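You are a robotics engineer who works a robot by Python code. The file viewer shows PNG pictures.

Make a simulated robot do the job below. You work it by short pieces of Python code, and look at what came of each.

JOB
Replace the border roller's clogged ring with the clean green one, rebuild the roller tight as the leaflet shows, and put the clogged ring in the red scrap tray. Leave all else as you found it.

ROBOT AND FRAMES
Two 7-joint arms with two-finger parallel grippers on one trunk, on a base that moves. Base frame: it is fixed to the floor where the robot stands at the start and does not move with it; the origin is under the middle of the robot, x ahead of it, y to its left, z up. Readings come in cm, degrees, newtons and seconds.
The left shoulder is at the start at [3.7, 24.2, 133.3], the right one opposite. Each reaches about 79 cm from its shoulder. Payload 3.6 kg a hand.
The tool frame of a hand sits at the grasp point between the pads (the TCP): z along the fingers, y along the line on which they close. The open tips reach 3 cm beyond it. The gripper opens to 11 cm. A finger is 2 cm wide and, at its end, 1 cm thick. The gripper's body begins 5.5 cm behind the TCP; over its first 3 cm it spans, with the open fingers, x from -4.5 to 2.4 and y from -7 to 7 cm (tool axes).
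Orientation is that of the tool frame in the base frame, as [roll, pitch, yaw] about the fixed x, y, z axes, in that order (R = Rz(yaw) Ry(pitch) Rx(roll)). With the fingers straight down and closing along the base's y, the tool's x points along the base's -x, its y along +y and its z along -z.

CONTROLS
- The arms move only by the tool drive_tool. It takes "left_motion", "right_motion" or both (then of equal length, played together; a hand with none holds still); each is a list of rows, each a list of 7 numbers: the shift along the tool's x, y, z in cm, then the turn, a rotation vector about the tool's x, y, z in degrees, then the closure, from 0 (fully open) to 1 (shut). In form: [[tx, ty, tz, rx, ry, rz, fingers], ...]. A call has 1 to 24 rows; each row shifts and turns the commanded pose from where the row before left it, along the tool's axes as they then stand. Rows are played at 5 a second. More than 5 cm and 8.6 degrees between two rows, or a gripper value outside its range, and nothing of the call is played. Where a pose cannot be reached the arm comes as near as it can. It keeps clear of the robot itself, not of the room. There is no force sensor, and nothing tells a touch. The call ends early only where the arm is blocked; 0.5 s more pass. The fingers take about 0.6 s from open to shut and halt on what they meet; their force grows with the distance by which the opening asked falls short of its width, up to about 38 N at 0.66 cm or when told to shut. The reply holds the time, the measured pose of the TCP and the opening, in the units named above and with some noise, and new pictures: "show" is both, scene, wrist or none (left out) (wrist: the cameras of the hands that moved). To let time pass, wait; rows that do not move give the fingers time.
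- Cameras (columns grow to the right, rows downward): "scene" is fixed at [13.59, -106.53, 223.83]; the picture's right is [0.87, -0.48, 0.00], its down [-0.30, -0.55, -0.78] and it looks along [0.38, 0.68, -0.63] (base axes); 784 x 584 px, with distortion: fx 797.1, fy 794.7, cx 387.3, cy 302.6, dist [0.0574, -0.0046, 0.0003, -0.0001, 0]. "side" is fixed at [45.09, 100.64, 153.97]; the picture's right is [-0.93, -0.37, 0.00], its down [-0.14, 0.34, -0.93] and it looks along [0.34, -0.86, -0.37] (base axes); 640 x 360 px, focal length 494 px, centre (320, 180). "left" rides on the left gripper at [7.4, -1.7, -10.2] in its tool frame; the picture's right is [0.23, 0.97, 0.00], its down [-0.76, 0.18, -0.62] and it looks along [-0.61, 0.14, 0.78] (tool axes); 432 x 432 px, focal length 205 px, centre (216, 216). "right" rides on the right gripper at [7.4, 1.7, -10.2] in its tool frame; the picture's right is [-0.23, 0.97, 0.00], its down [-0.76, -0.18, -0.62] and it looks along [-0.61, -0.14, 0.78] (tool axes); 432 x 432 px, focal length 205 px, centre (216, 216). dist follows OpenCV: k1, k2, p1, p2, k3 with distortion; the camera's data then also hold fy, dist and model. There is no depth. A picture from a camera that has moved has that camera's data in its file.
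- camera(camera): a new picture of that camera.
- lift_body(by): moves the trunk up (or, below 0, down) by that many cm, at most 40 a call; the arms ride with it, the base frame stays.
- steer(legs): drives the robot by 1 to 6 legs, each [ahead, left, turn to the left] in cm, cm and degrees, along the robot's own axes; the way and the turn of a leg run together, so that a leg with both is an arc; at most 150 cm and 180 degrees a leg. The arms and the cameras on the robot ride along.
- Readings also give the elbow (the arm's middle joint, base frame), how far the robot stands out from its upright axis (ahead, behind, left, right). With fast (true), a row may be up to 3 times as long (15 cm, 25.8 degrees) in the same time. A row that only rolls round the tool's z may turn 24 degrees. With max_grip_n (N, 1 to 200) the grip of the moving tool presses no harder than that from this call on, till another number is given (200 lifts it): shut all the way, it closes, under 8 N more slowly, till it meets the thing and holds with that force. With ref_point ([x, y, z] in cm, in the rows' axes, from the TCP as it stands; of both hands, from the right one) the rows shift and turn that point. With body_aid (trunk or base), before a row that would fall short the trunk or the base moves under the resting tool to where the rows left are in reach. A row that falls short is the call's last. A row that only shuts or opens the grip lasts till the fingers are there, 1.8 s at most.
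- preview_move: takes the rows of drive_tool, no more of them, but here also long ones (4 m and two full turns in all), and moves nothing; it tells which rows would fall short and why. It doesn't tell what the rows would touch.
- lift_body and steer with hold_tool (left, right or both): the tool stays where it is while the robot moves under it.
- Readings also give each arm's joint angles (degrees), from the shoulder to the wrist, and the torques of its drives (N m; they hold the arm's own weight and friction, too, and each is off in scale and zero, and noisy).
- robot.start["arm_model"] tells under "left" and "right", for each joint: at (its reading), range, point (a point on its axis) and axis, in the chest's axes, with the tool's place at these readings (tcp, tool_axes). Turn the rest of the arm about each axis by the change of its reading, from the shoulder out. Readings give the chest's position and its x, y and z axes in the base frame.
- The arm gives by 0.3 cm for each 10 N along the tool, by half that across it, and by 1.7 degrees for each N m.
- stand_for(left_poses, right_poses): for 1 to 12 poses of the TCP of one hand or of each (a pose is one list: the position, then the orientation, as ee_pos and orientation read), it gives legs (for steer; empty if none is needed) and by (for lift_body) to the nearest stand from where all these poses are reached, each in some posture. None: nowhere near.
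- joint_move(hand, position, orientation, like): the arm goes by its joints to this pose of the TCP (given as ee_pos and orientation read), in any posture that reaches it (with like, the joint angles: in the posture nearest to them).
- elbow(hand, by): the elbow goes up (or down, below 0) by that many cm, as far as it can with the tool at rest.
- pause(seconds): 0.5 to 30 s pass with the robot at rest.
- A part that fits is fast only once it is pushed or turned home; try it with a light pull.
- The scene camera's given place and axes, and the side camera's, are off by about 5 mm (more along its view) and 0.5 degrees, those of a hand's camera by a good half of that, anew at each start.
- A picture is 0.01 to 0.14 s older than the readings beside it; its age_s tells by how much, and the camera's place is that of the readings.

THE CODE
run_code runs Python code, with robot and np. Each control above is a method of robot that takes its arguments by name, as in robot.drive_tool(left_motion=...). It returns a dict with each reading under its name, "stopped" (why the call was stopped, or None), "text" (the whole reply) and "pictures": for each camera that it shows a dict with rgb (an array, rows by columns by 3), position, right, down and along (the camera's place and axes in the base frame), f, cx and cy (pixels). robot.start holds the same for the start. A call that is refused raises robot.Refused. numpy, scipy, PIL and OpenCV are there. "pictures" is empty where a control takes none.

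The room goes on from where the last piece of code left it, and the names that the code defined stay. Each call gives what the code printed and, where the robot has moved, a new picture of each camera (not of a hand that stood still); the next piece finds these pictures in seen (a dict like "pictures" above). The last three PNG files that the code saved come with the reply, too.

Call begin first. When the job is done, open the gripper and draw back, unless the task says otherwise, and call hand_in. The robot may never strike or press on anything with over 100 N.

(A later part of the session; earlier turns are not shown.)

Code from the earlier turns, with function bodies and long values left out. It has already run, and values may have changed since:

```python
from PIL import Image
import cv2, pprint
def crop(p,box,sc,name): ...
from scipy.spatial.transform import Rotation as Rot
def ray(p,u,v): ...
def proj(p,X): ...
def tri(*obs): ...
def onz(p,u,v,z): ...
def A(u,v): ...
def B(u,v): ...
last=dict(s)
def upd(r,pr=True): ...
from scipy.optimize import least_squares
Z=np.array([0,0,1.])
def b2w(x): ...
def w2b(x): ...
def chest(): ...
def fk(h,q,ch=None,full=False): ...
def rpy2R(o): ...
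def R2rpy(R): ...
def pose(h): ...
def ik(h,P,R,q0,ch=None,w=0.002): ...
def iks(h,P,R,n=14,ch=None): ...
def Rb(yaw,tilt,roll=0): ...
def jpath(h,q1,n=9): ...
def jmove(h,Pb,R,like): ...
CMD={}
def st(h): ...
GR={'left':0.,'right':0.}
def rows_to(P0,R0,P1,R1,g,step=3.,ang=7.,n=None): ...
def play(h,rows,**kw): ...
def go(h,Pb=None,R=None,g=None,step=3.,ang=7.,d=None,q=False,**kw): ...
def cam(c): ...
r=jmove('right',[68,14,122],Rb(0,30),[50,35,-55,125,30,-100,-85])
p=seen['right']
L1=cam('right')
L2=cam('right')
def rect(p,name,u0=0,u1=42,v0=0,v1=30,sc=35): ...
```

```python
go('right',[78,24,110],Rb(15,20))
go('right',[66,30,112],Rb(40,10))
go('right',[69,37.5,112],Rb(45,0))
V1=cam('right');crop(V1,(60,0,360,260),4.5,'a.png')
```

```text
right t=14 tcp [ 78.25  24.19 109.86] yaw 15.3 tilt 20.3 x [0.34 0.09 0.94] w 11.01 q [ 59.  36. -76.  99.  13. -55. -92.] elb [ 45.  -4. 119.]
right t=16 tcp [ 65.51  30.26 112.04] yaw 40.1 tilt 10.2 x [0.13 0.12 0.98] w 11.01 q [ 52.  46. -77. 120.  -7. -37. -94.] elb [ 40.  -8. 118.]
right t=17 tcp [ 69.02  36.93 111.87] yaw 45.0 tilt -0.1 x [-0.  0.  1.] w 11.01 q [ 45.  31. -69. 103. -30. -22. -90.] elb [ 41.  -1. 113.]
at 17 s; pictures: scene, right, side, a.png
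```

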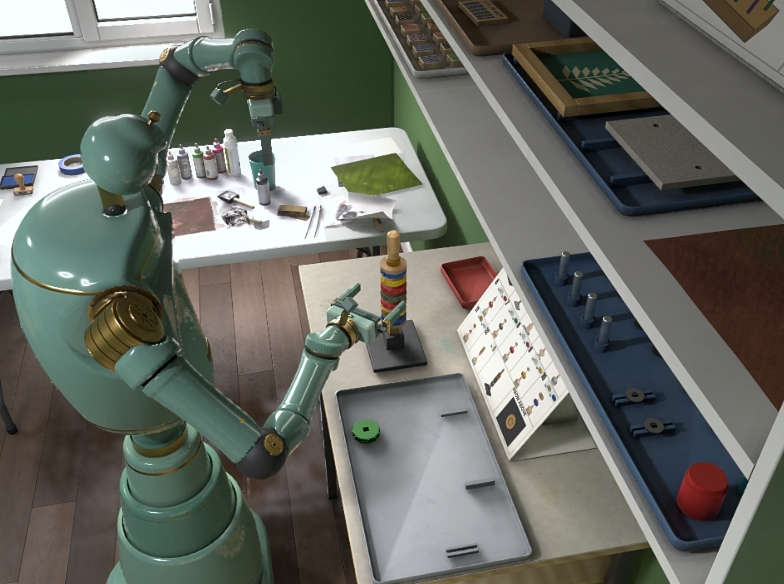

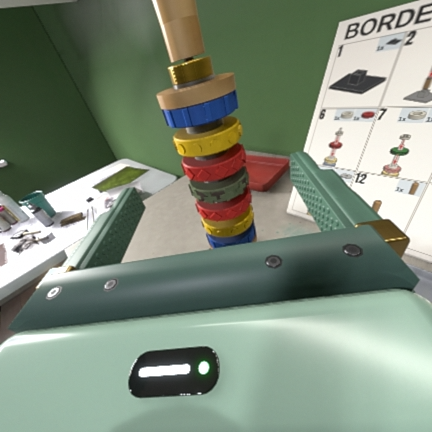

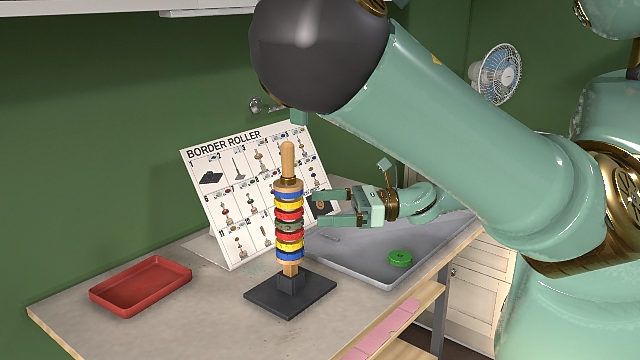

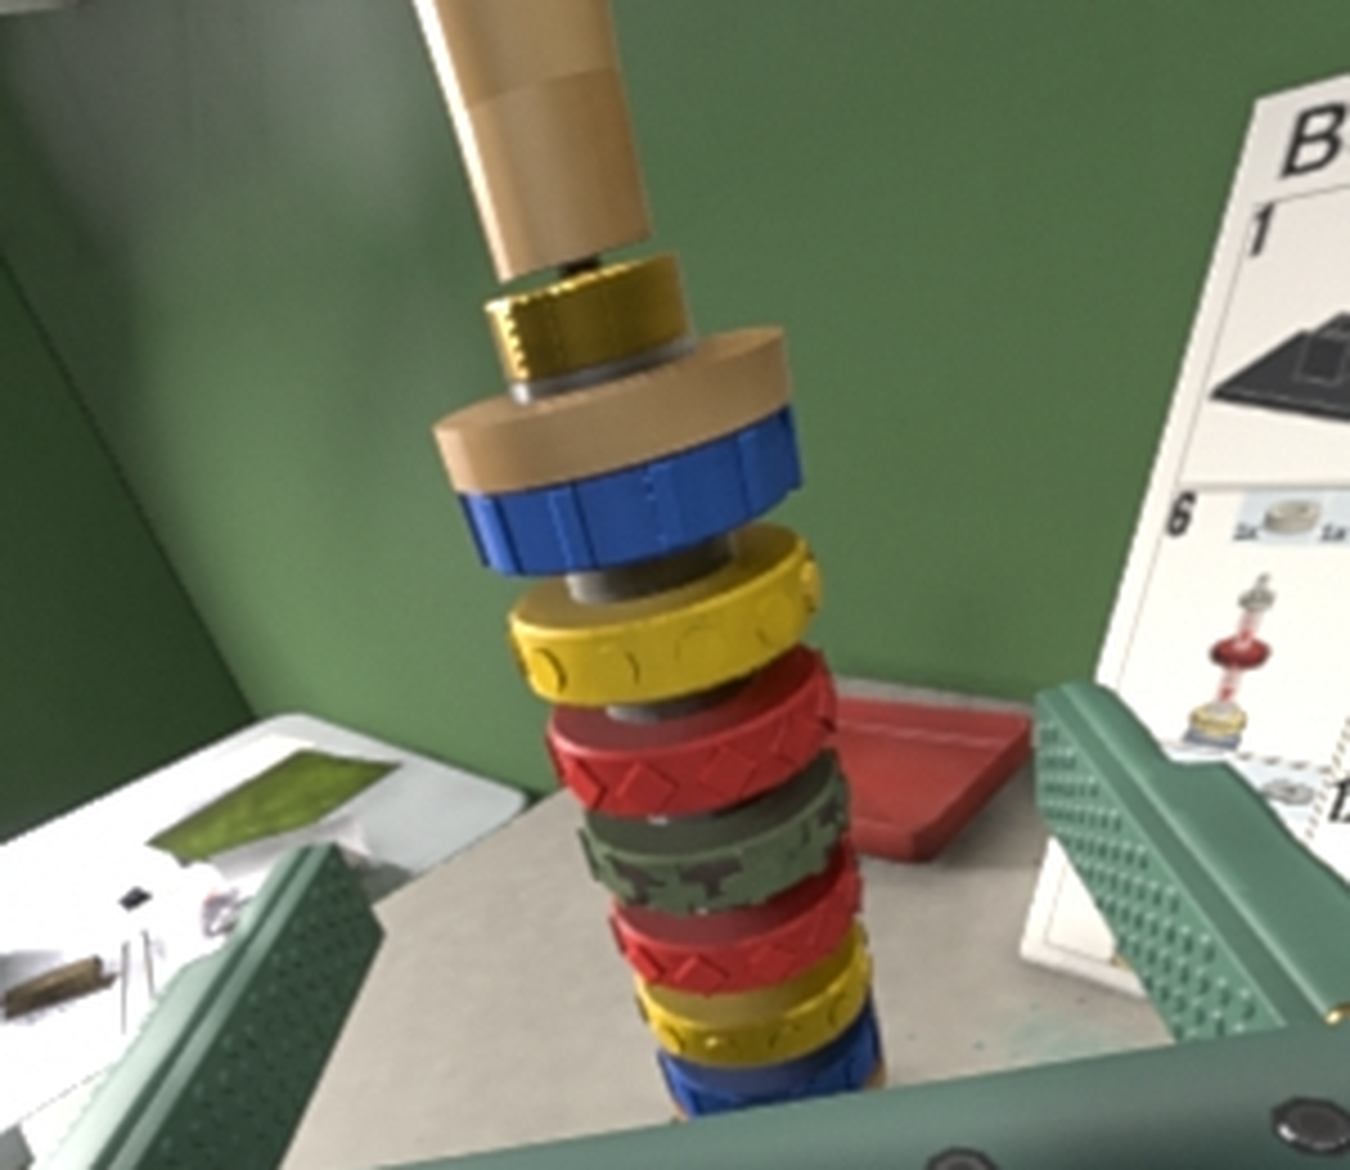

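```python
from PIL import ImageDraw
def plane_view(p,Cb,w=10,z0=100,z1=130,sc=35,name=None,grid=True):
    """image projected on the vertical plane through bench point Cb facing the camera"""
    C=b2w([Cb[0],Cb[1],0]);d=C-np.array(p['position']);d[2]=0;d/=np.linalg.norm(d);U=np.cross(d,Z)
    uu,vv=np.meshgrid(np.arange(-w/2,w/2,1/sc),np.arange(z1,z0,-1/sc))
    X=C+uu[...,None]*U+vv[...,None]*Z
    m=proj(p,X).astype(np.float32)
    im=Image.fromarray(cv2.remap(p['rgb'],m[...,0]-.5,m[...,1]-.5,cv2.INTER_CUBIC));dr=ImageDraw.Draw(im)
    if grid:
        for z in range(int(np.ceil(z0)),int(z1)+1):
            y=(z1-z)*sc;dr.line([(0,y),(14,y)],fill='cyan');dr.line([(im.width-14,y),(im.width,y)],fill='cyan');dr.text((16,y-5),str(z),fill='cyan')
            for u in range(-int(w/2),int(w/2)+1):
                x=(u+w/2)*sc;dr.ellipse([x-1,y-1,x+1,y+1],fill='cyan' if u else 'magenta')
    if name: im.save(name)
    return im
def hcat(ims,name):
    o=Image.new('RGB',(sum(i.width for i in ims),max(i.height for i in ims)));x=0
    for i in ims:o.paste(i,(x,0));x+=i.width
    o.save(name)
upd(robot.pause(seconds=1));st('right')
V1=cam('right')
go('right',[69,37.5,108],Rb(45,0));upd(robot.pause(seconds=.5));st('right');V2=cam('right')
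go('right',[69,37.5,120],Rb(45,0));upd(robot.pause(seconds=.5));st('right');V3=cam('right')
AX=[74.8,43.6]
hcat([plane_view(v,AX,10,100,129,40) for v in (V1,V2,V3)],'a.png')
for v in (V1,V2,V3):print(w2b(v['position']))
```

```text
right t=18 tcp [ 68.97  36.95 111.92] yaw 45.0 tilt -0.1 x [-0.  0.  1.] w 11.01 q [ 45.  31. -69. 104. -29. -22. -90.] elb [ 41.  -2. 113.]
right t=20 tcp [ 69.19  37.77 108.2 ] yaw 44.9 tilt -0.2 x [ 0.   -0.01  1.  ] w 11.01 q [ 37.  26. -63.  97. -41. -15. -89.] elb [ 39.   0. 110.]
right t=20 tcp [ 69.13  37.8  108.16] yaw 45.1 tilt -0.2 x [ 0.   -0.01  1.  ] w 11.01 q [ 37.  26. -63.  97. -41. -16. -89.] elb [ 39.   1. 110.]
right t=22 tcp [ 69.03  37.28 119.97] yaw 45.0 tilt 0.0 x [-0.  0.  1.] w 11.01 q [ 60.  34. -76. 112.  -9. -33. -92.] elb [ 45.  -3. 119.]
right t=22 tcp [ 69.03  37.28 119.96] yaw 44.9 tilt -0.0 x [-0.  0.  1.] w 11.01 q [ 60.  34. -76. 112. -10. -33. -92.] elb [ 45.  -3. 119.]
[ 62.94  28.56 119.26]
[ 63.25  29.19 115.49]
[ 62.99  28.87 127.28]
at 22 s; pictures: scene, right, side, a.png
```

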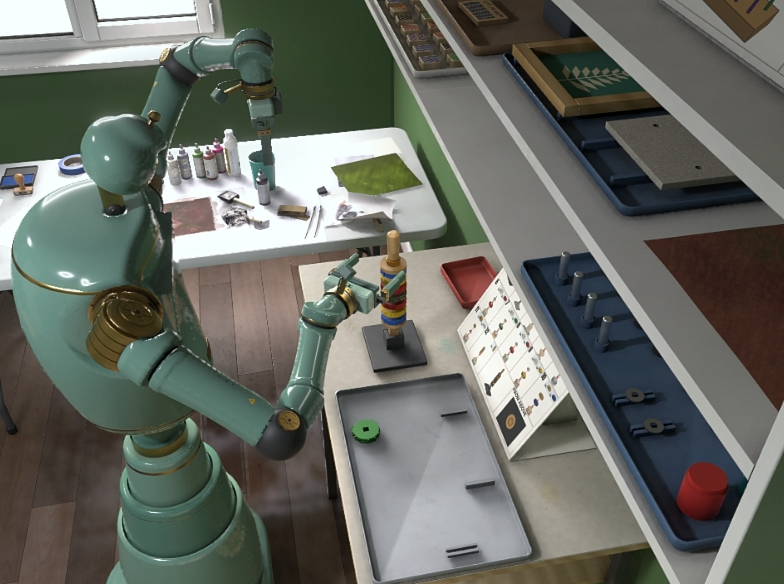

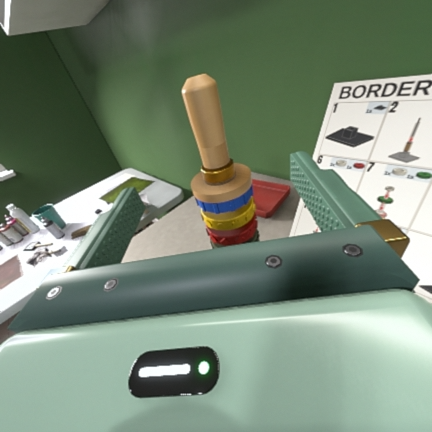

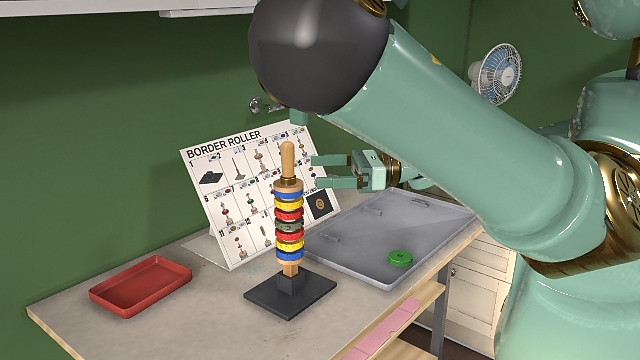

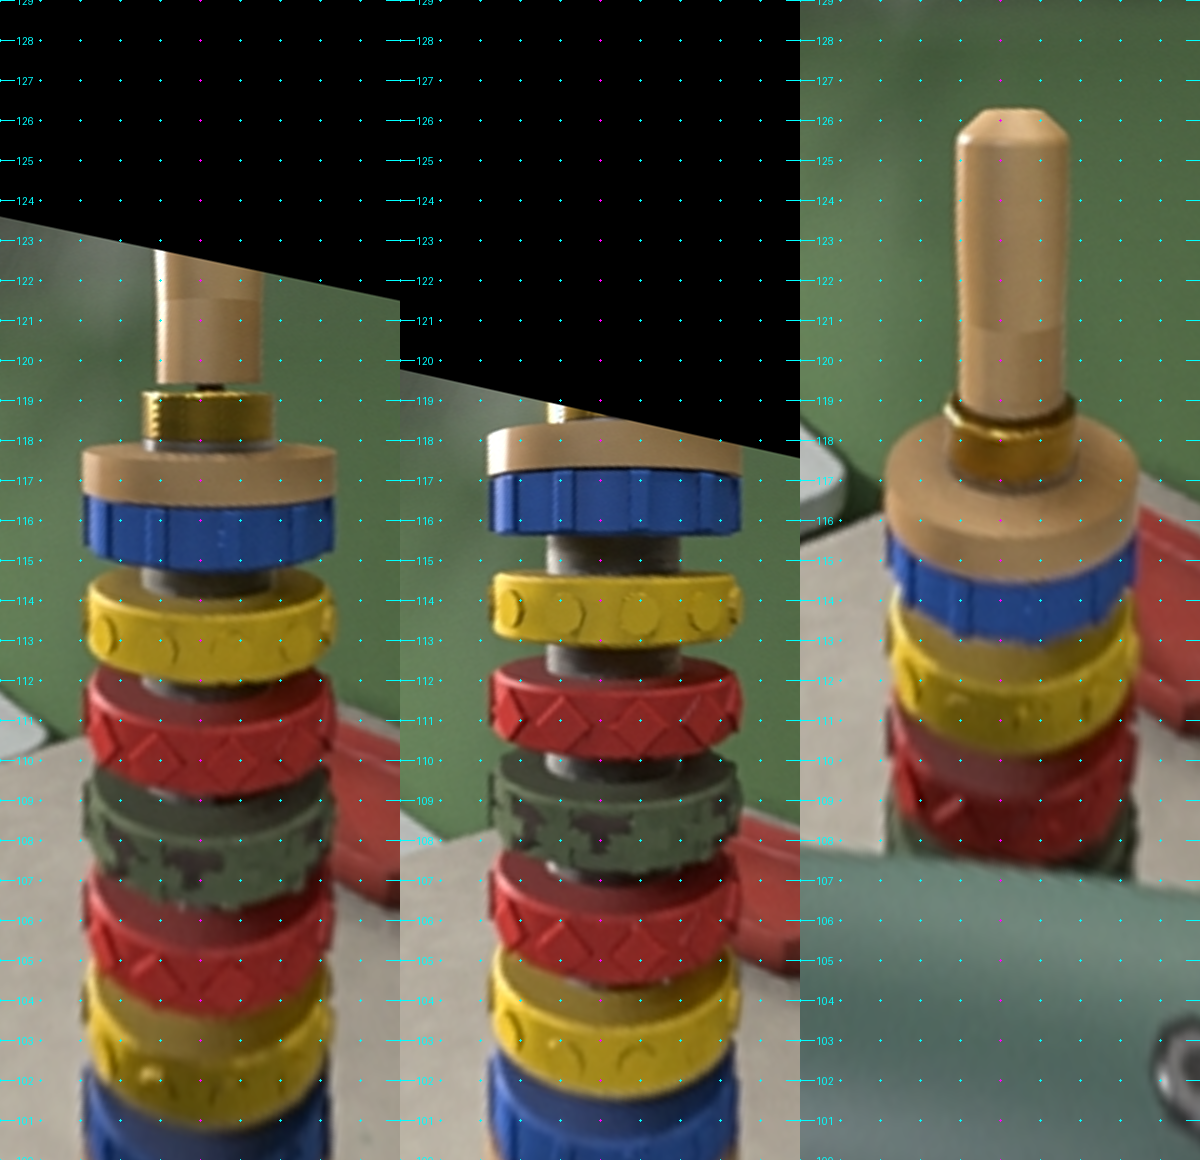

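```python
def snap(h):
    upd(robot.pause(seconds=.5));r=robot.camera(camera=h);upd(r);p=dict(r['pictures'][h]);p['h']=h
    return p
r=robot.camera(camera='right');print(r.keys())
CAL={'right':[],'left':[]}
go('right',[64,30,118],Rb(30,10),q=True)
for P,R in [([76,22,114],Rb(10,20)),([82,20,110],Rb(0,20,50)),([82,20,110],Rb(0,15,-50)),([82,14,106],Rb(35,20,0)),([82,22,110],Rb(-20,20,0)),([84,20,104],Rb(5,5,0)),([84,20,114],Rb(5,45,0))]:
    go('right',P,R);CAL['right'].append(snap('right'))
hcat([Image.fromarray(p['rgb']) for p in CAL['right'][:4]],'a.png');hcat([Image.fromarray(p['rgb']) for p in CAL['right'][4:]],'b.png')
```

```text
dict_keys(['stopped', 'text', 'taken', 'pictures'])
right t=25 tcp [ 75.91  21.71 114.37] yaw 10.0 tilt 20.0 x [0.34 0.06 0.94] w 11.01 q [ 61.  41. -72. 110.  21. -68. -89.] elb [ 44.  -6. 120.]
right t=28 tcp [ 82.16  20.13 109.85] yaw 0.1 tilt 19.9 x [ 0.22 -0.77  0.6 ] w 11.01 q [ 47.  26. -54.  90.  10. -64. -50.] elb [ 43.   1. 114.]
right t=32 tcp [ 82.06  20.07 110.1 ] yaw -0.1 tilt 15.1 x [0.17 0.77 0.62] w 11.01 q [  70.   33.  -91.   89.    8.  -67. -116.] elb [ 47.  -3. 122.]
right t=34 tcp [ 82.03  13.89 106.07] yaw 35.5 tilt 19.9 x [0.28 0.2  0.94] w 11.01 q [  69.   46.  -90.   75.    6.    4. -112.] elb [ 43.  -8. 123.]
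right t=37 tcp [ 82.23  21.96 110.  ] yaw -20.2 tilt 20.3 x [ 0.32 -0.12  0.94] w 11.01 q [ 53.  14. -59.  80.   8. -91. -77.] elb [ 46.   7. 115.]
right t=39 tcp [ 83.65  20.03 103.92] yaw 5.0 tilt 5.0 x [0.09 0.01 1.  ] w 11.01 q [ 52.  27. -75.  72. -31. -48. -60.] elb [ 44.   1. 115.]
right t=41 tcp [ 84.2   19.72 114.07] yaw 5.6 tilt 44.8 x [0.7  0.07 0.71] w 11.01 q [  81.   30.  -81.   79.   64.  -69. -110.] elb [ 49.  -1. 128.]
at 42 s; pictures: scene, right, side, a.png, b.png
```

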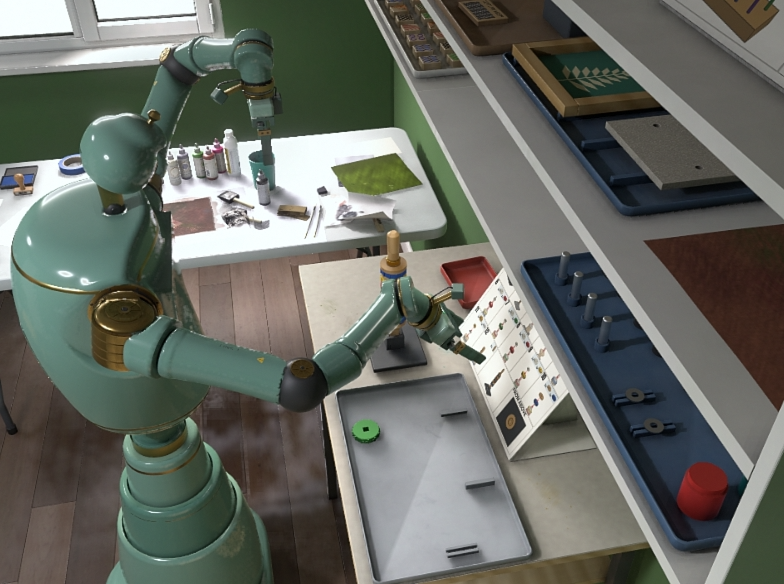

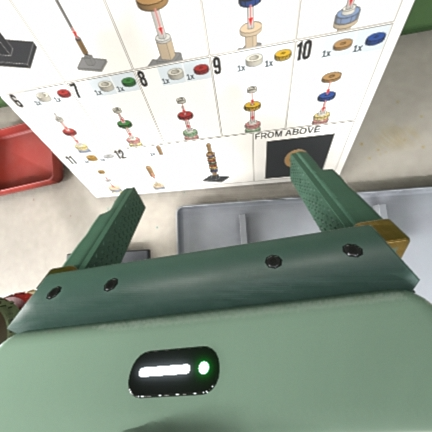

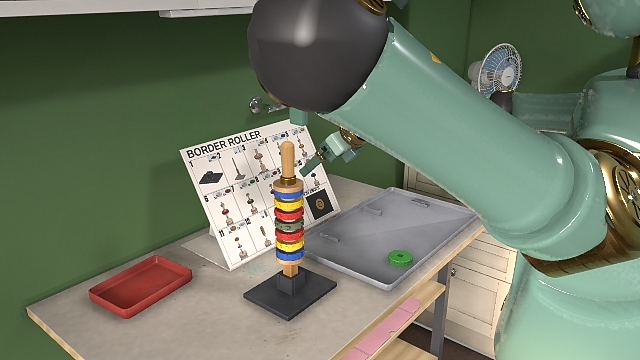

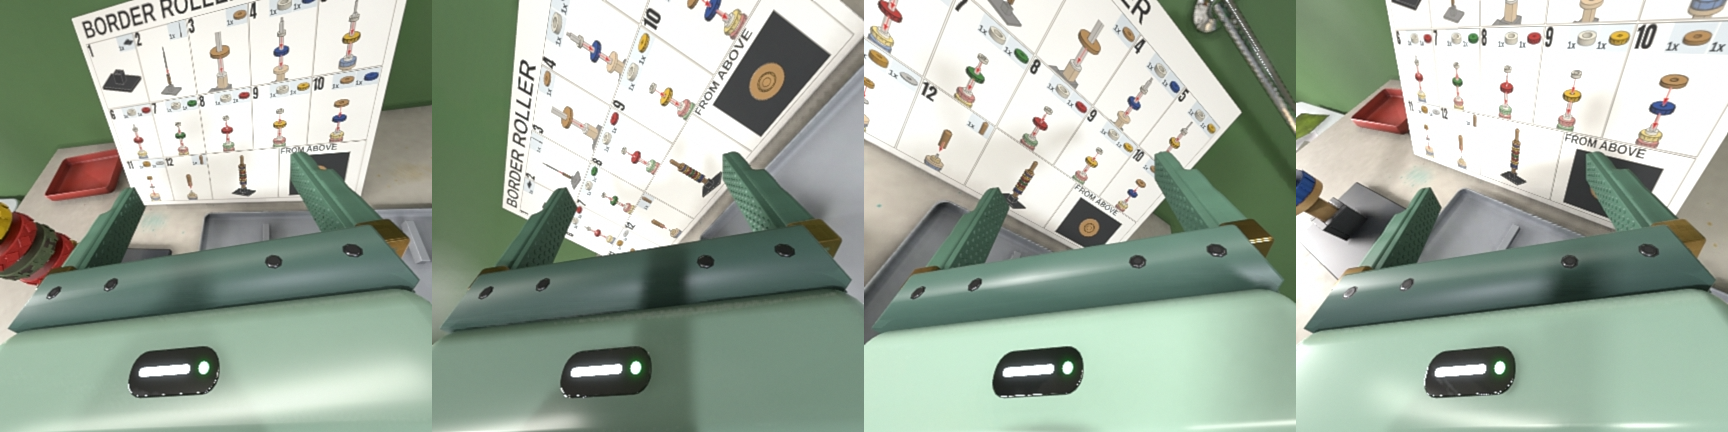

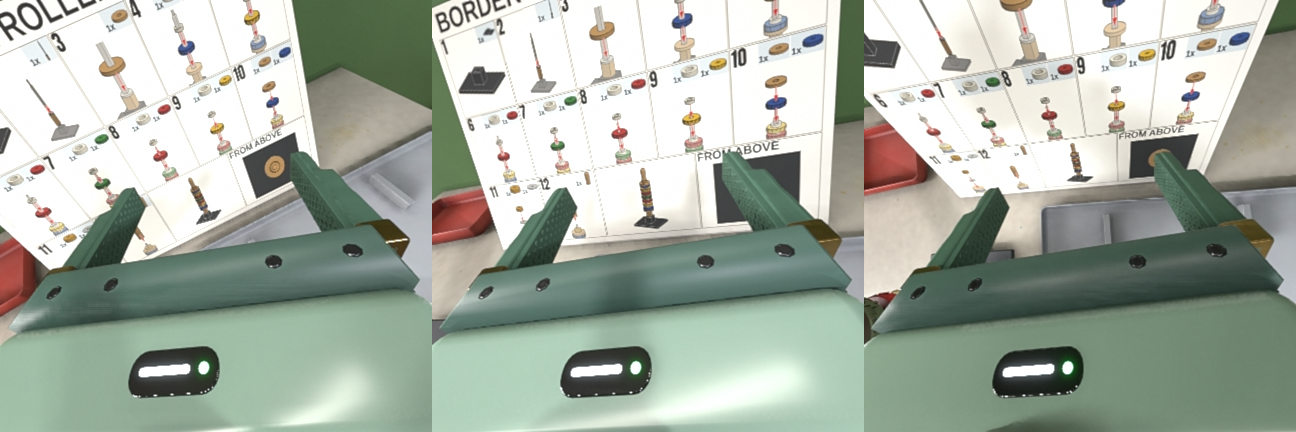

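```python
LO=b2w([91.0,45.5,92.7]);LU=b2w([90.6,3.6,92.7])-LO;LU/=np.linalg.norm(LU);LV=b2w([106.0,45.2,118.2])-LO;LV-=LU*(LV@LU);LV/=np.linalg.norm(LV)
SC=16
def lpt(x,y): return LO+(np.array(x)[...,None]/SC-2)*LU+(32-np.array(y)[...,None]/SC)*LV
MASK={'right':np.array([(0,0),(432,0),(432,215),(375,215),(340,172),(305,145),(285,150),(285,190),(315,228),(130,245),(150,205),(140,182),(118,185),(60,262),(0,300)]),
      'left':np.array([(0,0),(432,0),(432,300),(372,270),(310,188),(290,188),(278,212),(300,262),(108,242),(142,190),(140,153),(118,153),(85,176),(50,222),(0,222)])}
def lrect(p,h):
    xx,yy=np.meshgrid(np.arange(46*SC),np.arange(34*SC));X=lpt(xx,yy)
    m=proj(p,X).astype(np.float32)-.5
    g=cv2.cvtColor(p['rgb'],cv2.COLOR_RGB2GRAY);mk=np.zeros_like(g);cv2.fillPoly(mk,[MASK[h].astype(np.int32)],255)
    front=((X-p['position'])@p['along']>0)
    ok=(cv2.remap(mk,m[...,0],m[...,1],cv2.INTER_NEAREST)>0)&front&(xx>2.5*SC)&(xx<43.5*SC)&(yy>2.5*SC)&(yy<31.5*SC)
    return cv2.GaussianBlur(cv2.remap(g,m[...,0],m[...,1],cv2.INTER_CUBIC),(0,0),1.5),ok
def tracks(views,refs):
    Rs=[lrect(p,p['h']) for p in views];obs=[];pts=[];W=18;S=22
    for ri in refs:
        g,ok=Rs[ri];okE=cv2.erode(ok.astype(np.uint8),np.ones((2*W+5,2*W+5)))
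        cs=cv2.goodFeaturesToTrack(g,60,0.05,24,mask=okE,blockSize=15)
        for x,y in cs[:,0].astype(int):
            tp=g[y-W:y+W+1,x-W:x+W+1];o=[(ri,x,y)]
            for j,(g2,ok2) in enumerate(Rs):
                if j==ri or x-W-S<0 or y-W-S<0 or x+W+S>=g.shape[1] or y+W+S>=g.shape[0]: continue
                c=cv2.matchTemplate(g2[y-W-S:y+W+S+1,x-W-S:x+W+S+1],tp,cv2.TM_CCOEFF_NORMED);_,mx,_,(a,b)=cv2.minMaxLoc(c)
                if mx<0.88 or a in(0,2*S) or b in(0,2*S):continue
                da=(c[b,a-1]-c[b,a+1])/(2*(c[b,a-1]-2*mx+c[b,a+1]));db=(c[b-1,a]-c[b+1,a])/(2*(c[b-1,a]-2*mx+c[b+1,a]))
                x2,y2=x+a-S,y+b-S
                if ok2[y2-W:y2+W+1,x2-W:x2+W+1].all(): o.append((j,x2+da,y2+db))
            if len(o)>=3:
                for j,a,b in o: obs.append((len(pts),j,*proj(views[j],lpt(a,b))))
                pts.append((x/SC-2,32-y/SC))
    return np.array(obs),np.array(pts)
def corr(p,c):
    M=np.stack([p['right'],p['down'],p['along']],1);u,_,vt=np.linalg.svd(M);M=u@vt
    M2=M@Rot.from_rotvec(np.radians(c[3:6])).as_matrix();q=dict(p)
    q['position']=np.array(p['position'])+M@c[:3];q['right'],q['down'],q['along']=M2.T
    if len(c)>6: q['f']=p['f']*(1+c[6]/100)
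    return q
def ba(views,obs,pts,hs,sp=0.04,sr=0.08,usef=False):
    nv=len(views);pi=obs[:,0].astype(int);vi=obs[:,1].astype(int);LN=np.cross(LU,LV);nh=len(hs)
    def f(x,det=False):
        cs=x[:7*nh].reshape(nh,7);pl=x[7*nh:7*nh+3];e=x[7*nh+3:].reshape(nv,6)
        V=[corr(corr(p,e[j]),cs[hs.index(p['h'])]) for j,p in enumerate(views)]
        n=LN+pl[0]*LU+pl[1]*LV;O=LO+20*LU+15*LV+pl[2]*LN
        X=np.zeros((len(obs),3));wt=np.zeros(len(obs))
        for j,p in enumerate(V):
            k=vi==j;d=((obs[k,2]-216)/p['f'])[:,None]*p['right']+((obs[k,3]-216)/p['f'])[:,None]*p['down']+p['along']
            t=((O-p['position'])@n)/(d@n);X[k]=p['position']+d*t[:,None];wt[k]=1/t**2
        Xm=np.stack([np.bincount(pi,X[:,a]*wt)/np.bincount(pi,wt) for a in range(3)],1)
        res=np.zeros((len(obs),2))
        for j,p in enumerate(V): k=vi==j;res[k]=proj(p,Xm[pi[k]])-obs[k,2:]
        if det: return res,cs,pl,e
        rr=res.ravel()/0.4;rr=np.sign(rr)*np.sqrt(2*(np.sqrt(1+rr**2)-1))
        return np.r_[rr,(cs/[.3,.3,.4,.3,.3,.3,1 if usef else .001]).ravel(),(e/[sp,sp,sp,sr,sr,sr]).ravel()]
    o=least_squares(f,np.zeros(7*nh+3+6*nv));res,cs,pl,e=f(o.x,True)
    sd=np.sqrt(np.diag(np.linalg.inv(o.jac.T@o.jac)))
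    print('n',len(obs),'med px',np.median(np.abs(res)),'\ncs',cs,'\nsd',sd[:7*nh],'\npl',pl,'\n',e)
    return cs
for p in (L1,L2,V1,V2,V3):p['h']='right'
VW=CAL['right']+[L1,L2,V1,V2,V3]
obs,pts=tracks(VW,[0,5,7,8]);print(np.bincount(obs[:,1].astype(int)))
cs=ba(VW,obs,pts,['right']);cs2=ba(VW,obs,pts,['right'],usef=True)
```

```text
[193 131 124 133 138 169 149 157  52  56  51  41]
n 1394 med px 0.0370573547673132 
cs [[ 0.37  0.07  0.09 -0.06  0.1  -0.2   0.  ]] 
sd [0.03 0.04 0.04 0.06 0.06 0.07 0.  ] 
pl [-0.01 -0.01 -0.04] 
 [[ 0.    0.03  0.   -0.03 -0.03  0.05]
 [-0.08  0.02  0.07 -0.11 -0.02 -0.06]
 [-0.06  0.06 -0.03 -0.05 -0.09 -0.02]
 [-0.03 -0.04  0.02  0.02  0.07 -0.02]
 [-0.04 -0.02  0.01  0.05 -0.04 -0.04]
 [ 0.01  0.03 -0.11  0.01  0.   -0.02]
 [ 0.05 -0.   -0.03 -0.01  0.06 -0.05]
 [ 0.1  -0.    0.    0.01  0.08  0.08]
 [ 0.07 -0.07  0.04  0.04  0.08  0.  ]
 [ 0.01 -0.02 -0.    0.05  0.02  0.02]
 [-0.03  0.01  0.01  0.01 -0.08  0.04]
 [-0.01  0.    0.01  0.   -0.05  0.01]]
n 1394 med px 0.03695571557956612 
cs [[ 0.37  0.07  0.06 -0.06  0.09 -0.21  0.11]] 
sd [0.03 0.04 0.05 0.06 0.06 0.07 0.12] 
pl [-0.01 -0.01 -0.03] 
 [[ 0.01  0.03 -0.   -0.02 -0.03  0.05]
 [-0.08  0.02  0.07 -0.11 -0.03 -0.06]
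 [-0.06  0.06 -0.03 -0.05 -0.08 -0.02]
 [-0.03 -0.04  0.03  0.03  0.06 -0.02]
 [-0.04 -0.02  0.01  0.06 -0.03 -0.04]
 [ 0.01  0.03 -0.11  0.   -0.   -0.02]
 [ 0.05  0.   -0.02 -0.02  0.06 -0.05]
 [ 0.1  -0.    0.    0.    0.08  0.08]
 [ 0.07 -0.07  0.05  0.04  0.07  0.01]
 [ 0.01 -0.02 -0.    0.05  0.02  0.02]
 [-0.03  0.01  0.01  0.01 -0.08  0.04]
 [-0.01  0.    0.01  0.01 -0.05  0.01]]
at 42 s; pictures: none, as the robot has not moved
```

```python
CC={'right':cs[0][:6].copy(),'left':np.zeros(6)}
def fix(p): 
    q=corr(p,CC[p['h']]);q['raw']=p;return q
def look(h): return fix(snap(h))
go('right',[76,24,114],Rb(20,20),q=True)
go('right',[72,30,114],Rb(75,10))
V4=look('right')
AX=[74.0,42.6]
hcat([plane_view(v,AX,10,92,129,32) for v in (fix(V1),fix(V2),fix(V3),V4)],'a.png')
for v in (fix(V1),fix(V2),fix(V3),V4):print(w2b(v['position']))
P=b2w([62,66,122]);R=Rb(-30,20)
for o in iks('left',P,R):print(*o)
st('left')
```

```text
right t=46 tcp [ 71.98  29.94 113.74] yaw 74.8 tilt 10.3 x [0.05 0.17 0.98] w 11.01 q [  81.   40. -102.   84.    0.   34. -122.] elb [ 46.  -6. 127.]
[ 63.2   28.34 119.07]
[ 63.51  28.97 115.29]
[ 63.25  28.65 127.09]
[ 71.68  20.8  122.73]
11.3 [ -19.   85.   13.  133.   54.  -23. -139.] [ 23.  92. 131.]
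11.3 [  -2.   61.   10.  133. -129.   49.   -6.] [ 23.  88. 119.]
11.3 [  -2.   60.   10.  133. -129.   51.   -7.] [ 23.  88. 118.]
11.3 [  49.   91.  -58.  133. -146.   19.   43.] [ 24.  92. 133.]
11.3 [  72.   91.  -80.  133.   44.  -19. -129.] [ 23.  92. 133.]
11.3 [  53.   91.  -61.  133. -146.   19.   43.] [ 24.  92. 133.]
11.3 [  44.   91.  -52.  133. -147.   19.   43.] [ 24.  92. 133.]
11.3 [  69.   91.  -77.  133. -145.   19.   42.] [ 23.  92. 133.]
11.3 [ -18.   85.   13.  133. -137.   24.   28.] [ 23.  92. 130.]
9.2 [   1.   52.   12.  133.   80.  -60. -163.] [ 24.  86. 115.]
4.9 [  17.   13.   26.  133. -159.  109.  -57.] [ 31.  69. 105.]
1.0 [ -8. 104.  -8. 133. 163.  15. 102.] [ 25.  91. 140.]
1.0 [-24. 146. -18. 133. 101.  56. 164.] [ 35.  79. 155.]
left t=46 tcp [ 50.41  61.21 141.74] yaw 90.2 tilt 90.0 x [-1. -0. -0.] w 11.01 q [ 146.   51. -103.  108. -101.  137. -172.] elb [ 34.  83. 150.]
at 46 s; pictures: scene, right, side, a.png
```

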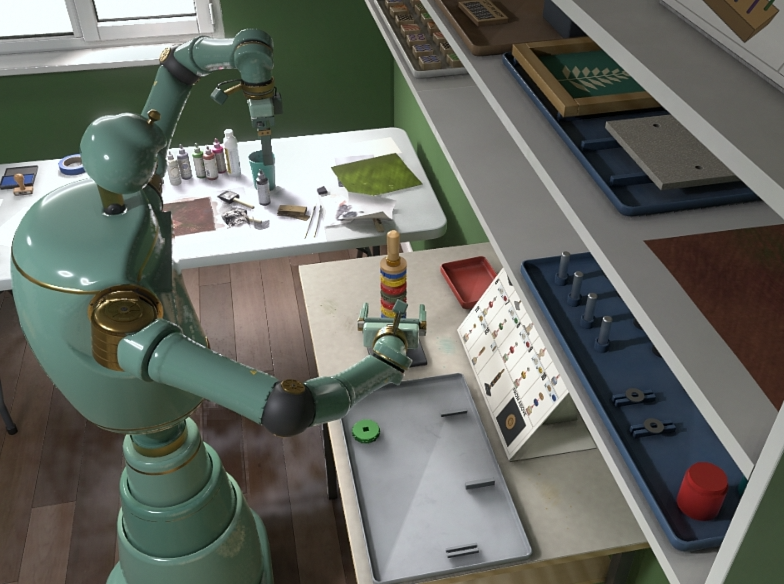

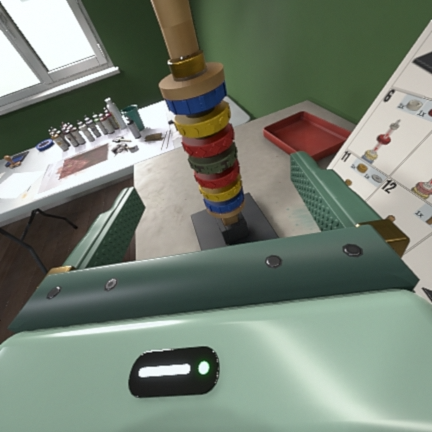

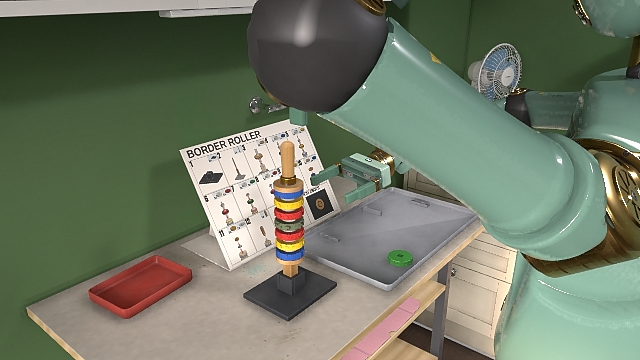

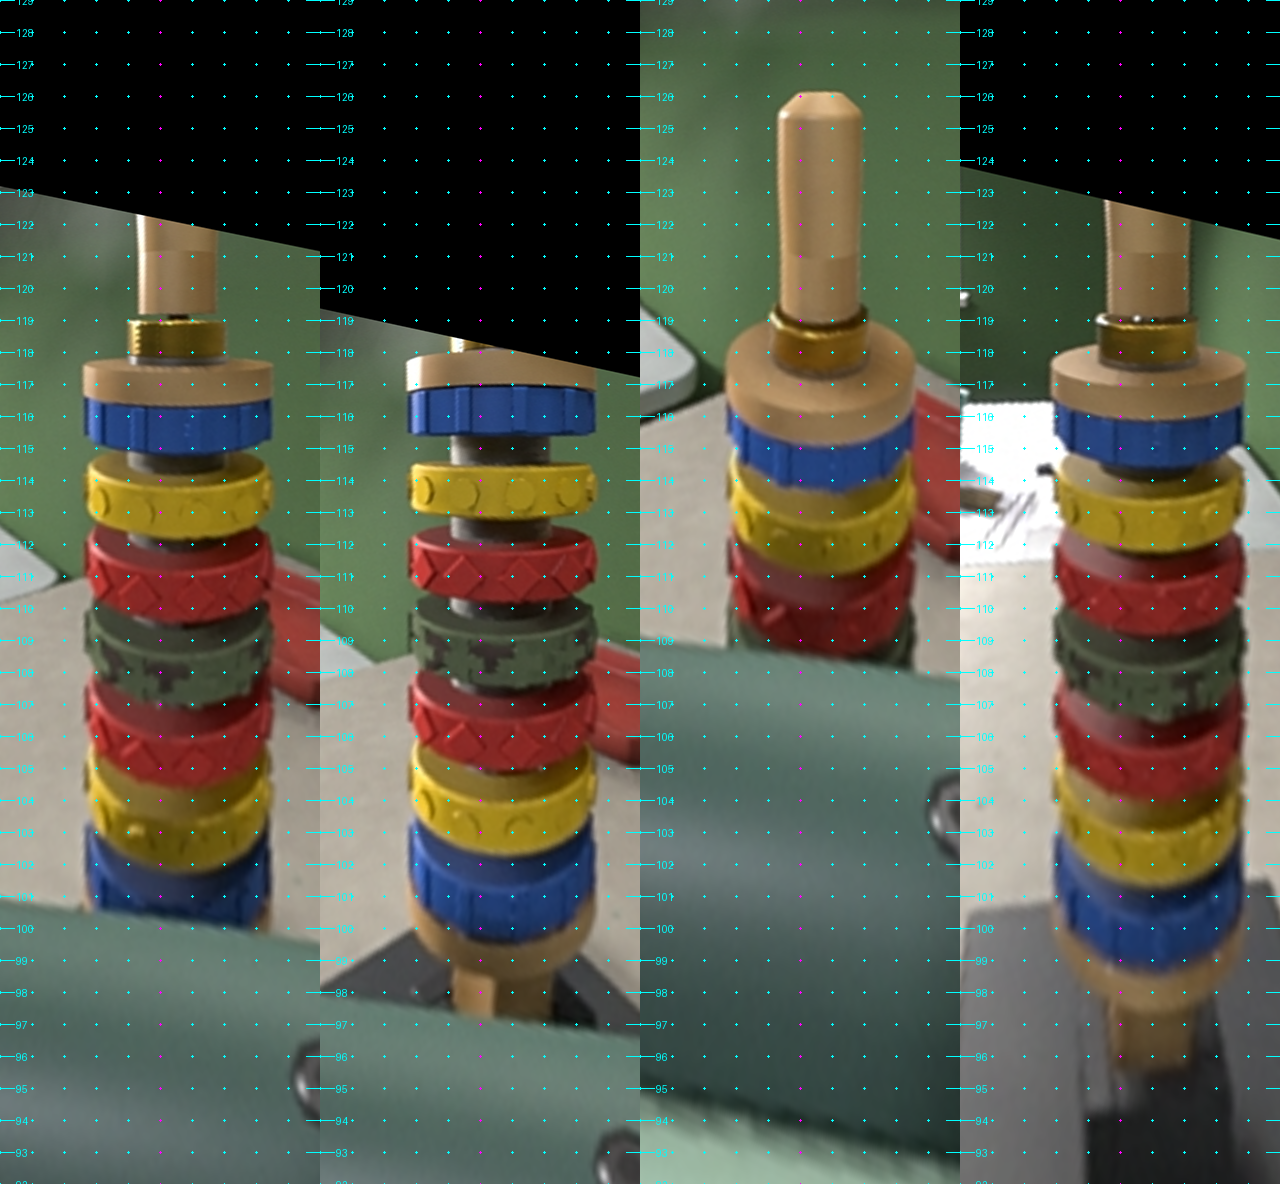

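```python
go('right',[66,18,110],Rb(15,35))
G1=look('right');crop(G1,(0,0,432,280),3,'a.png')
P=b2w([70,68,122]);R=Rb(-15,25)
q,e=ik('left',P,R,[60,45,-70,120,30,-70,-90]);print(q,e)
jpath('left',q)
```

```text
right t=48 tcp [ 66.05  17.88 110.01] yaw 15.4 tilt 34.7 x [0.55 0.15 0.82] w 11.01 q [ 74.  56. -94. 127.  33. -68. -83.] elb [ 40. -12. 127.]
[  66.66   76.33  -67.29  121.54   49.73  -44.17 -116.97] 0.0012606268237442034
0.0 tcp [ 50.  61. 142.] cam [ 43.  61. 152.] wrist [ 50.  61. 161.] elb [ 35.  83. 150.]
0.12 tcp [ 51.  57. 139.] cam [ 45.  61. 149.] wrist [ 53.  63. 157.] elb [ 36.  84. 147.]
0.25 tcp [ 52.  52. 138.] cam [ 46.  60. 146.] wrist [ 54.  64. 153.] elb [ 37.  85. 144.]
0.38 tcp [ 53.  49. 140.] cam [ 47.  58. 146.] wrist [ 56.  65. 149.] elb [ 37.  86. 141.]
0.5 tcp [ 57.  48. 142.] cam [ 50.  58. 146.] wrist [ 56.  67. 144.] elb [ 37.  87. 137.]
0.62 tcp [ 62.  51. 143.] cam [ 53.  59. 146.] wrist [ 56.  68. 140.] elb [ 36.  88. 135.]
0.75 tcp [ 68.  56. 139.] cam [ 58.  62. 144.] wrist [ 56.  70. 137.] elb [ 34.  89. 133.]
0.88 tcp [ 71.  62. 132.] cam [ 62.  65. 140.] wrist [ 55.  71. 133.] elb [ 33.  90. 131.]
1.0 tcp [ 70.  68. 122.] cam [ 64.  70. 133.] wrist [ 53.  72. 130.] elb [ 31.  90. 130.]
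at 49 s; pictures: scene, right, side, a.png
```

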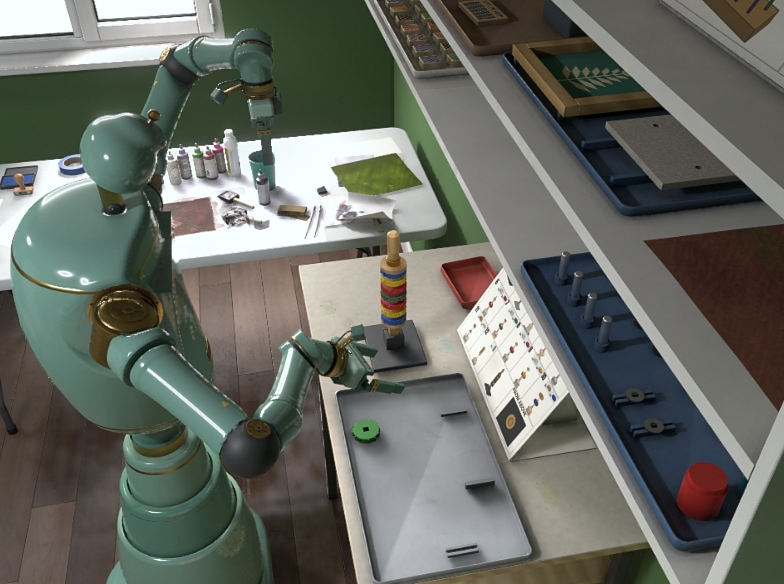

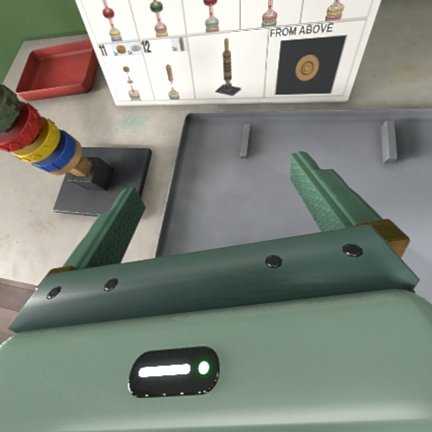

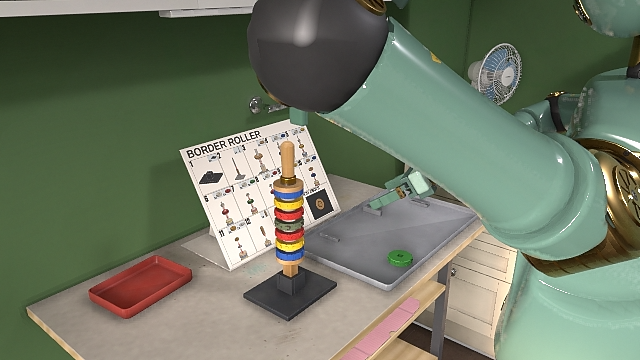

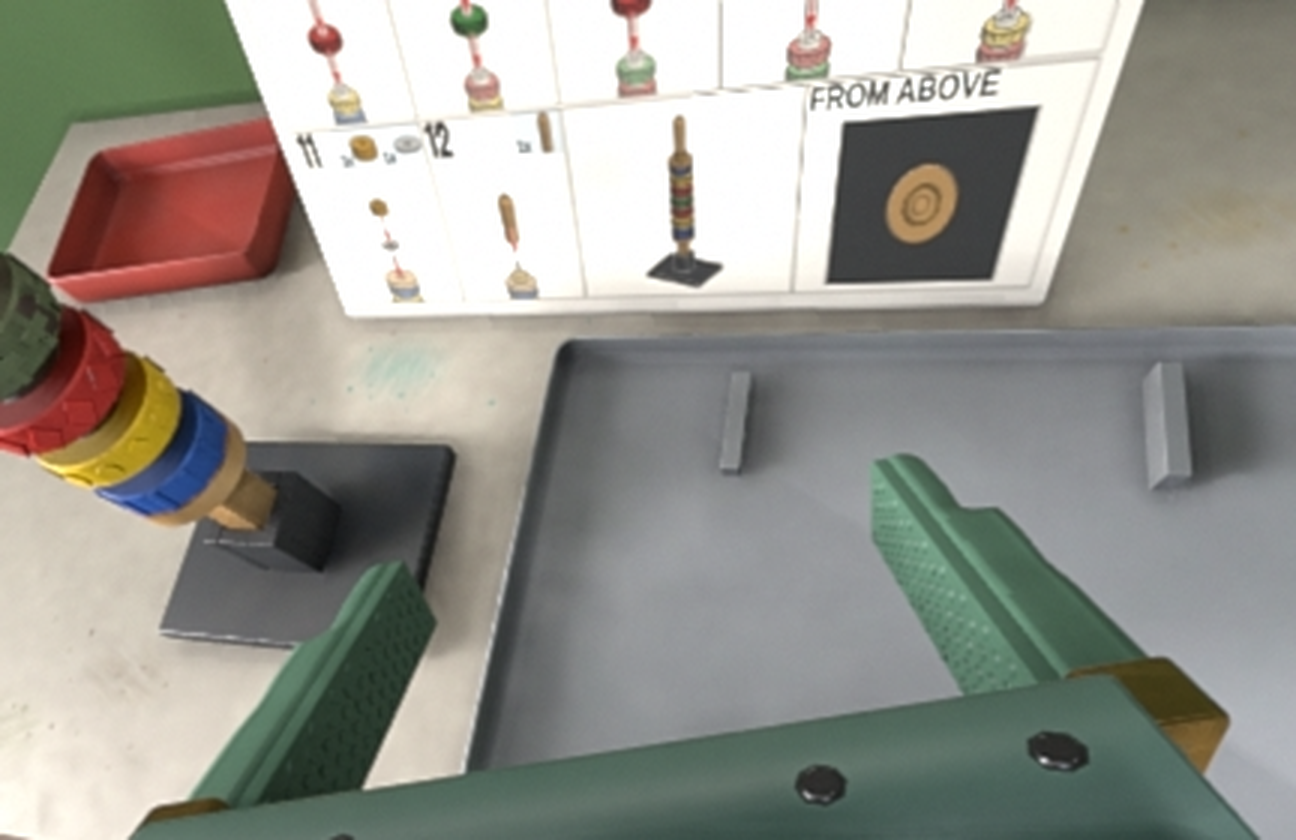

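```python
jmove('left',[70,68,122],Rb(-15,25),q)
go('left',[82,60,114],Rb(-35,20));CAL['left'].append(snap('left'))
```

```text
left t=54 tcp [ 70.06  68.07 122.06] yaw -15.0 tilt 25.0 x [ 0.41 -0.11  0.91] w 11.01 q [  70.   77.  -71.  122.   49.  -43. -116.] elb [ 31.  90. 130.]
left t=55 tcp [ 81.85  59.99 113.94] yaw -34.9 tilt 20.0 x [ 0.28 -0.19  0.94] w 11.01 q [  92.   49. -113.   83.   69.    4. -159.] elb [ 44.  83. 132.]
at 56 s; pictures: scene, left, side
```

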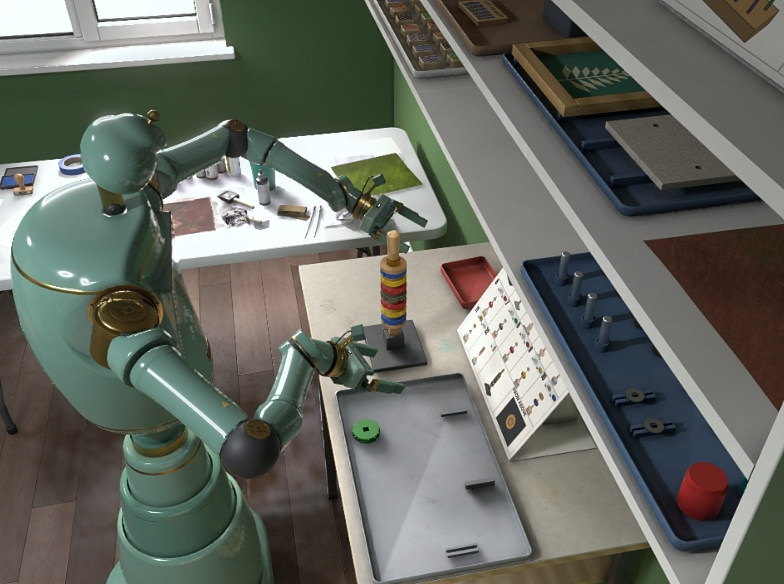

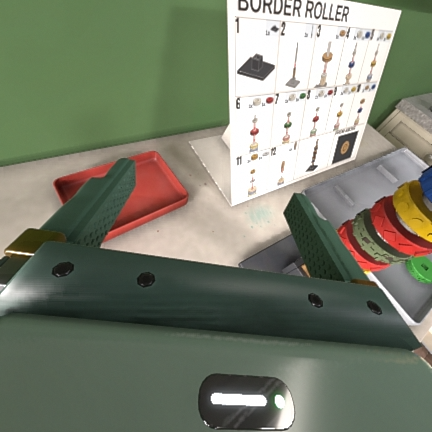

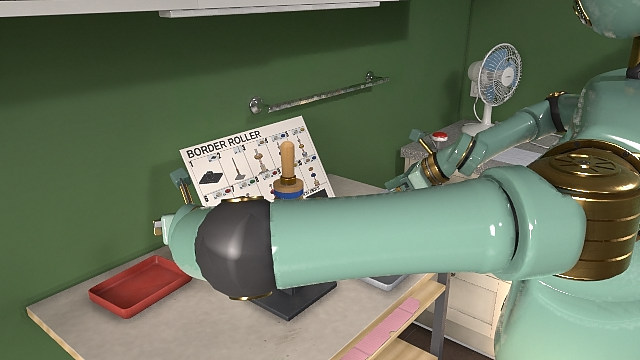

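```python
for P,R in [([87,58,110],Rb(-20,15,20)),([87,56,112],Rb(-35,20,50)),([86,57,108],Rb(-45,10,15)),([86,57,116],Rb(-25,35,20))]:
    go('left',P,R);CAL['left'].append(snap('left'))
hcat([Image.fromarray(p['rgb']) for p in CAL['left'][1:]],'a.png')
VW=CAL['right']+[L1,L2,V1,V2,V3,G1['raw']]+CAL['left']
obs,pts=tracks(VW,[0,5,7,8,14,15]);print(np.bincount(obs[:,1].astype(int)))
cs=ba(VW,obs,pts,['right','left'],sp=.05,sr=.06)
```

```text
left t=57 tcp [ 87.03  57.97 109.92] yaw -19.9 tilt 15.3 x [ 0.12 -0.41  0.91] w 11.01 q [  57.   35.  -62.   72.   22.  -18. -150.] elb [ 43.  77. 118.]
left t=59 tcp [ 87.05  56.02 112.03] yaw -34.8 tilt 20.0 x [-0.26 -0.76  0.6 ] w 11.01 q [  85.   37. -106.   66.   17.    6. -159.] elb [ 48.  77. 129.]
left t=61 tcp [ 86.03  56.89 107.98] yaw -45.1 tilt 9.8 x [-0.07 -0.3   0.95] w 11.01 q [  72.   34.  -96.   50.   14.   34. -147.] elb [ 47.  75. 123.]
left t=64 tcp [ 86.1   57.04 116.19] yaw -25.1 tilt 35.2 x [ 0.35 -0.54  0.77] w 11.01 q [ 116.   25. -148.   75.   34.   -1. -103.] elb [ 49.  72. 142.]
[269 174 163 195 181 235 216 210  84  92  91  67 102 263 167 142 247 177]
n 3075 med px 0.03711262120172876 
cs [[ 0.35  0.07  0.09 -0.06  0.12 -0.23  0.  ]
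 [ 0.02 -0.43  0.36  0.11  0.05  0.41  0.  ]] 
sd [0.03 0.04 0.04 0.04 0.05 0.05 0.   0.06 0.05 0.06 0.06 0.06 0.06 0.  ] 
pl [-0.01 -0.01 -0.06] 
 [[ 0.01  0.03 -0.   -0.01 -0.03  0.05]
 [-0.08  0.04  0.07 -0.07 -0.   -0.04]
 [-0.07  0.06 -0.04 -0.02 -0.05  0.  ]
 [-0.01 -0.05  0.02  0.01  0.08 -0.01]
 [-0.04 -0.03 -0.    0.05 -0.02 -0.03]
 [ 0.03  0.03 -0.11  0.    0.   -0.02]
 [ 0.06 -0.01 -0.04 -0.    0.05 -0.04]
 [ 0.12 -0.01 -0.    0.01  0.05  0.06]
 [ 0.1  -0.09  0.05  0.01  0.04 -0.  ]
 [ 0.01 -0.02  0.    0.03  0.01  0.02]
 [-0.05  0.03  0.02  0.01 -0.06  0.05]
 [-0.03  0.01  0.02  0.   -0.04  0.01]
 [-0.03  0.02  0.01 -0.02 -0.03 -0.04]
 [ 0.04 -0.08  0.07  0.   -0.05 -0.02]
 [ 0.02  0.03  0.   -0.04 -0.01 -0.01]
 [ 0.03  0.01 -0.04  0.01  0.03 -0.04]
 [-0.04  0.   -0.02  0.    0.01  0.09]
 [-0.04  0.03 -0.01  0.02  0.02 -0.  ]]
at 64 s; pictures: scene, left, side, a.png
```

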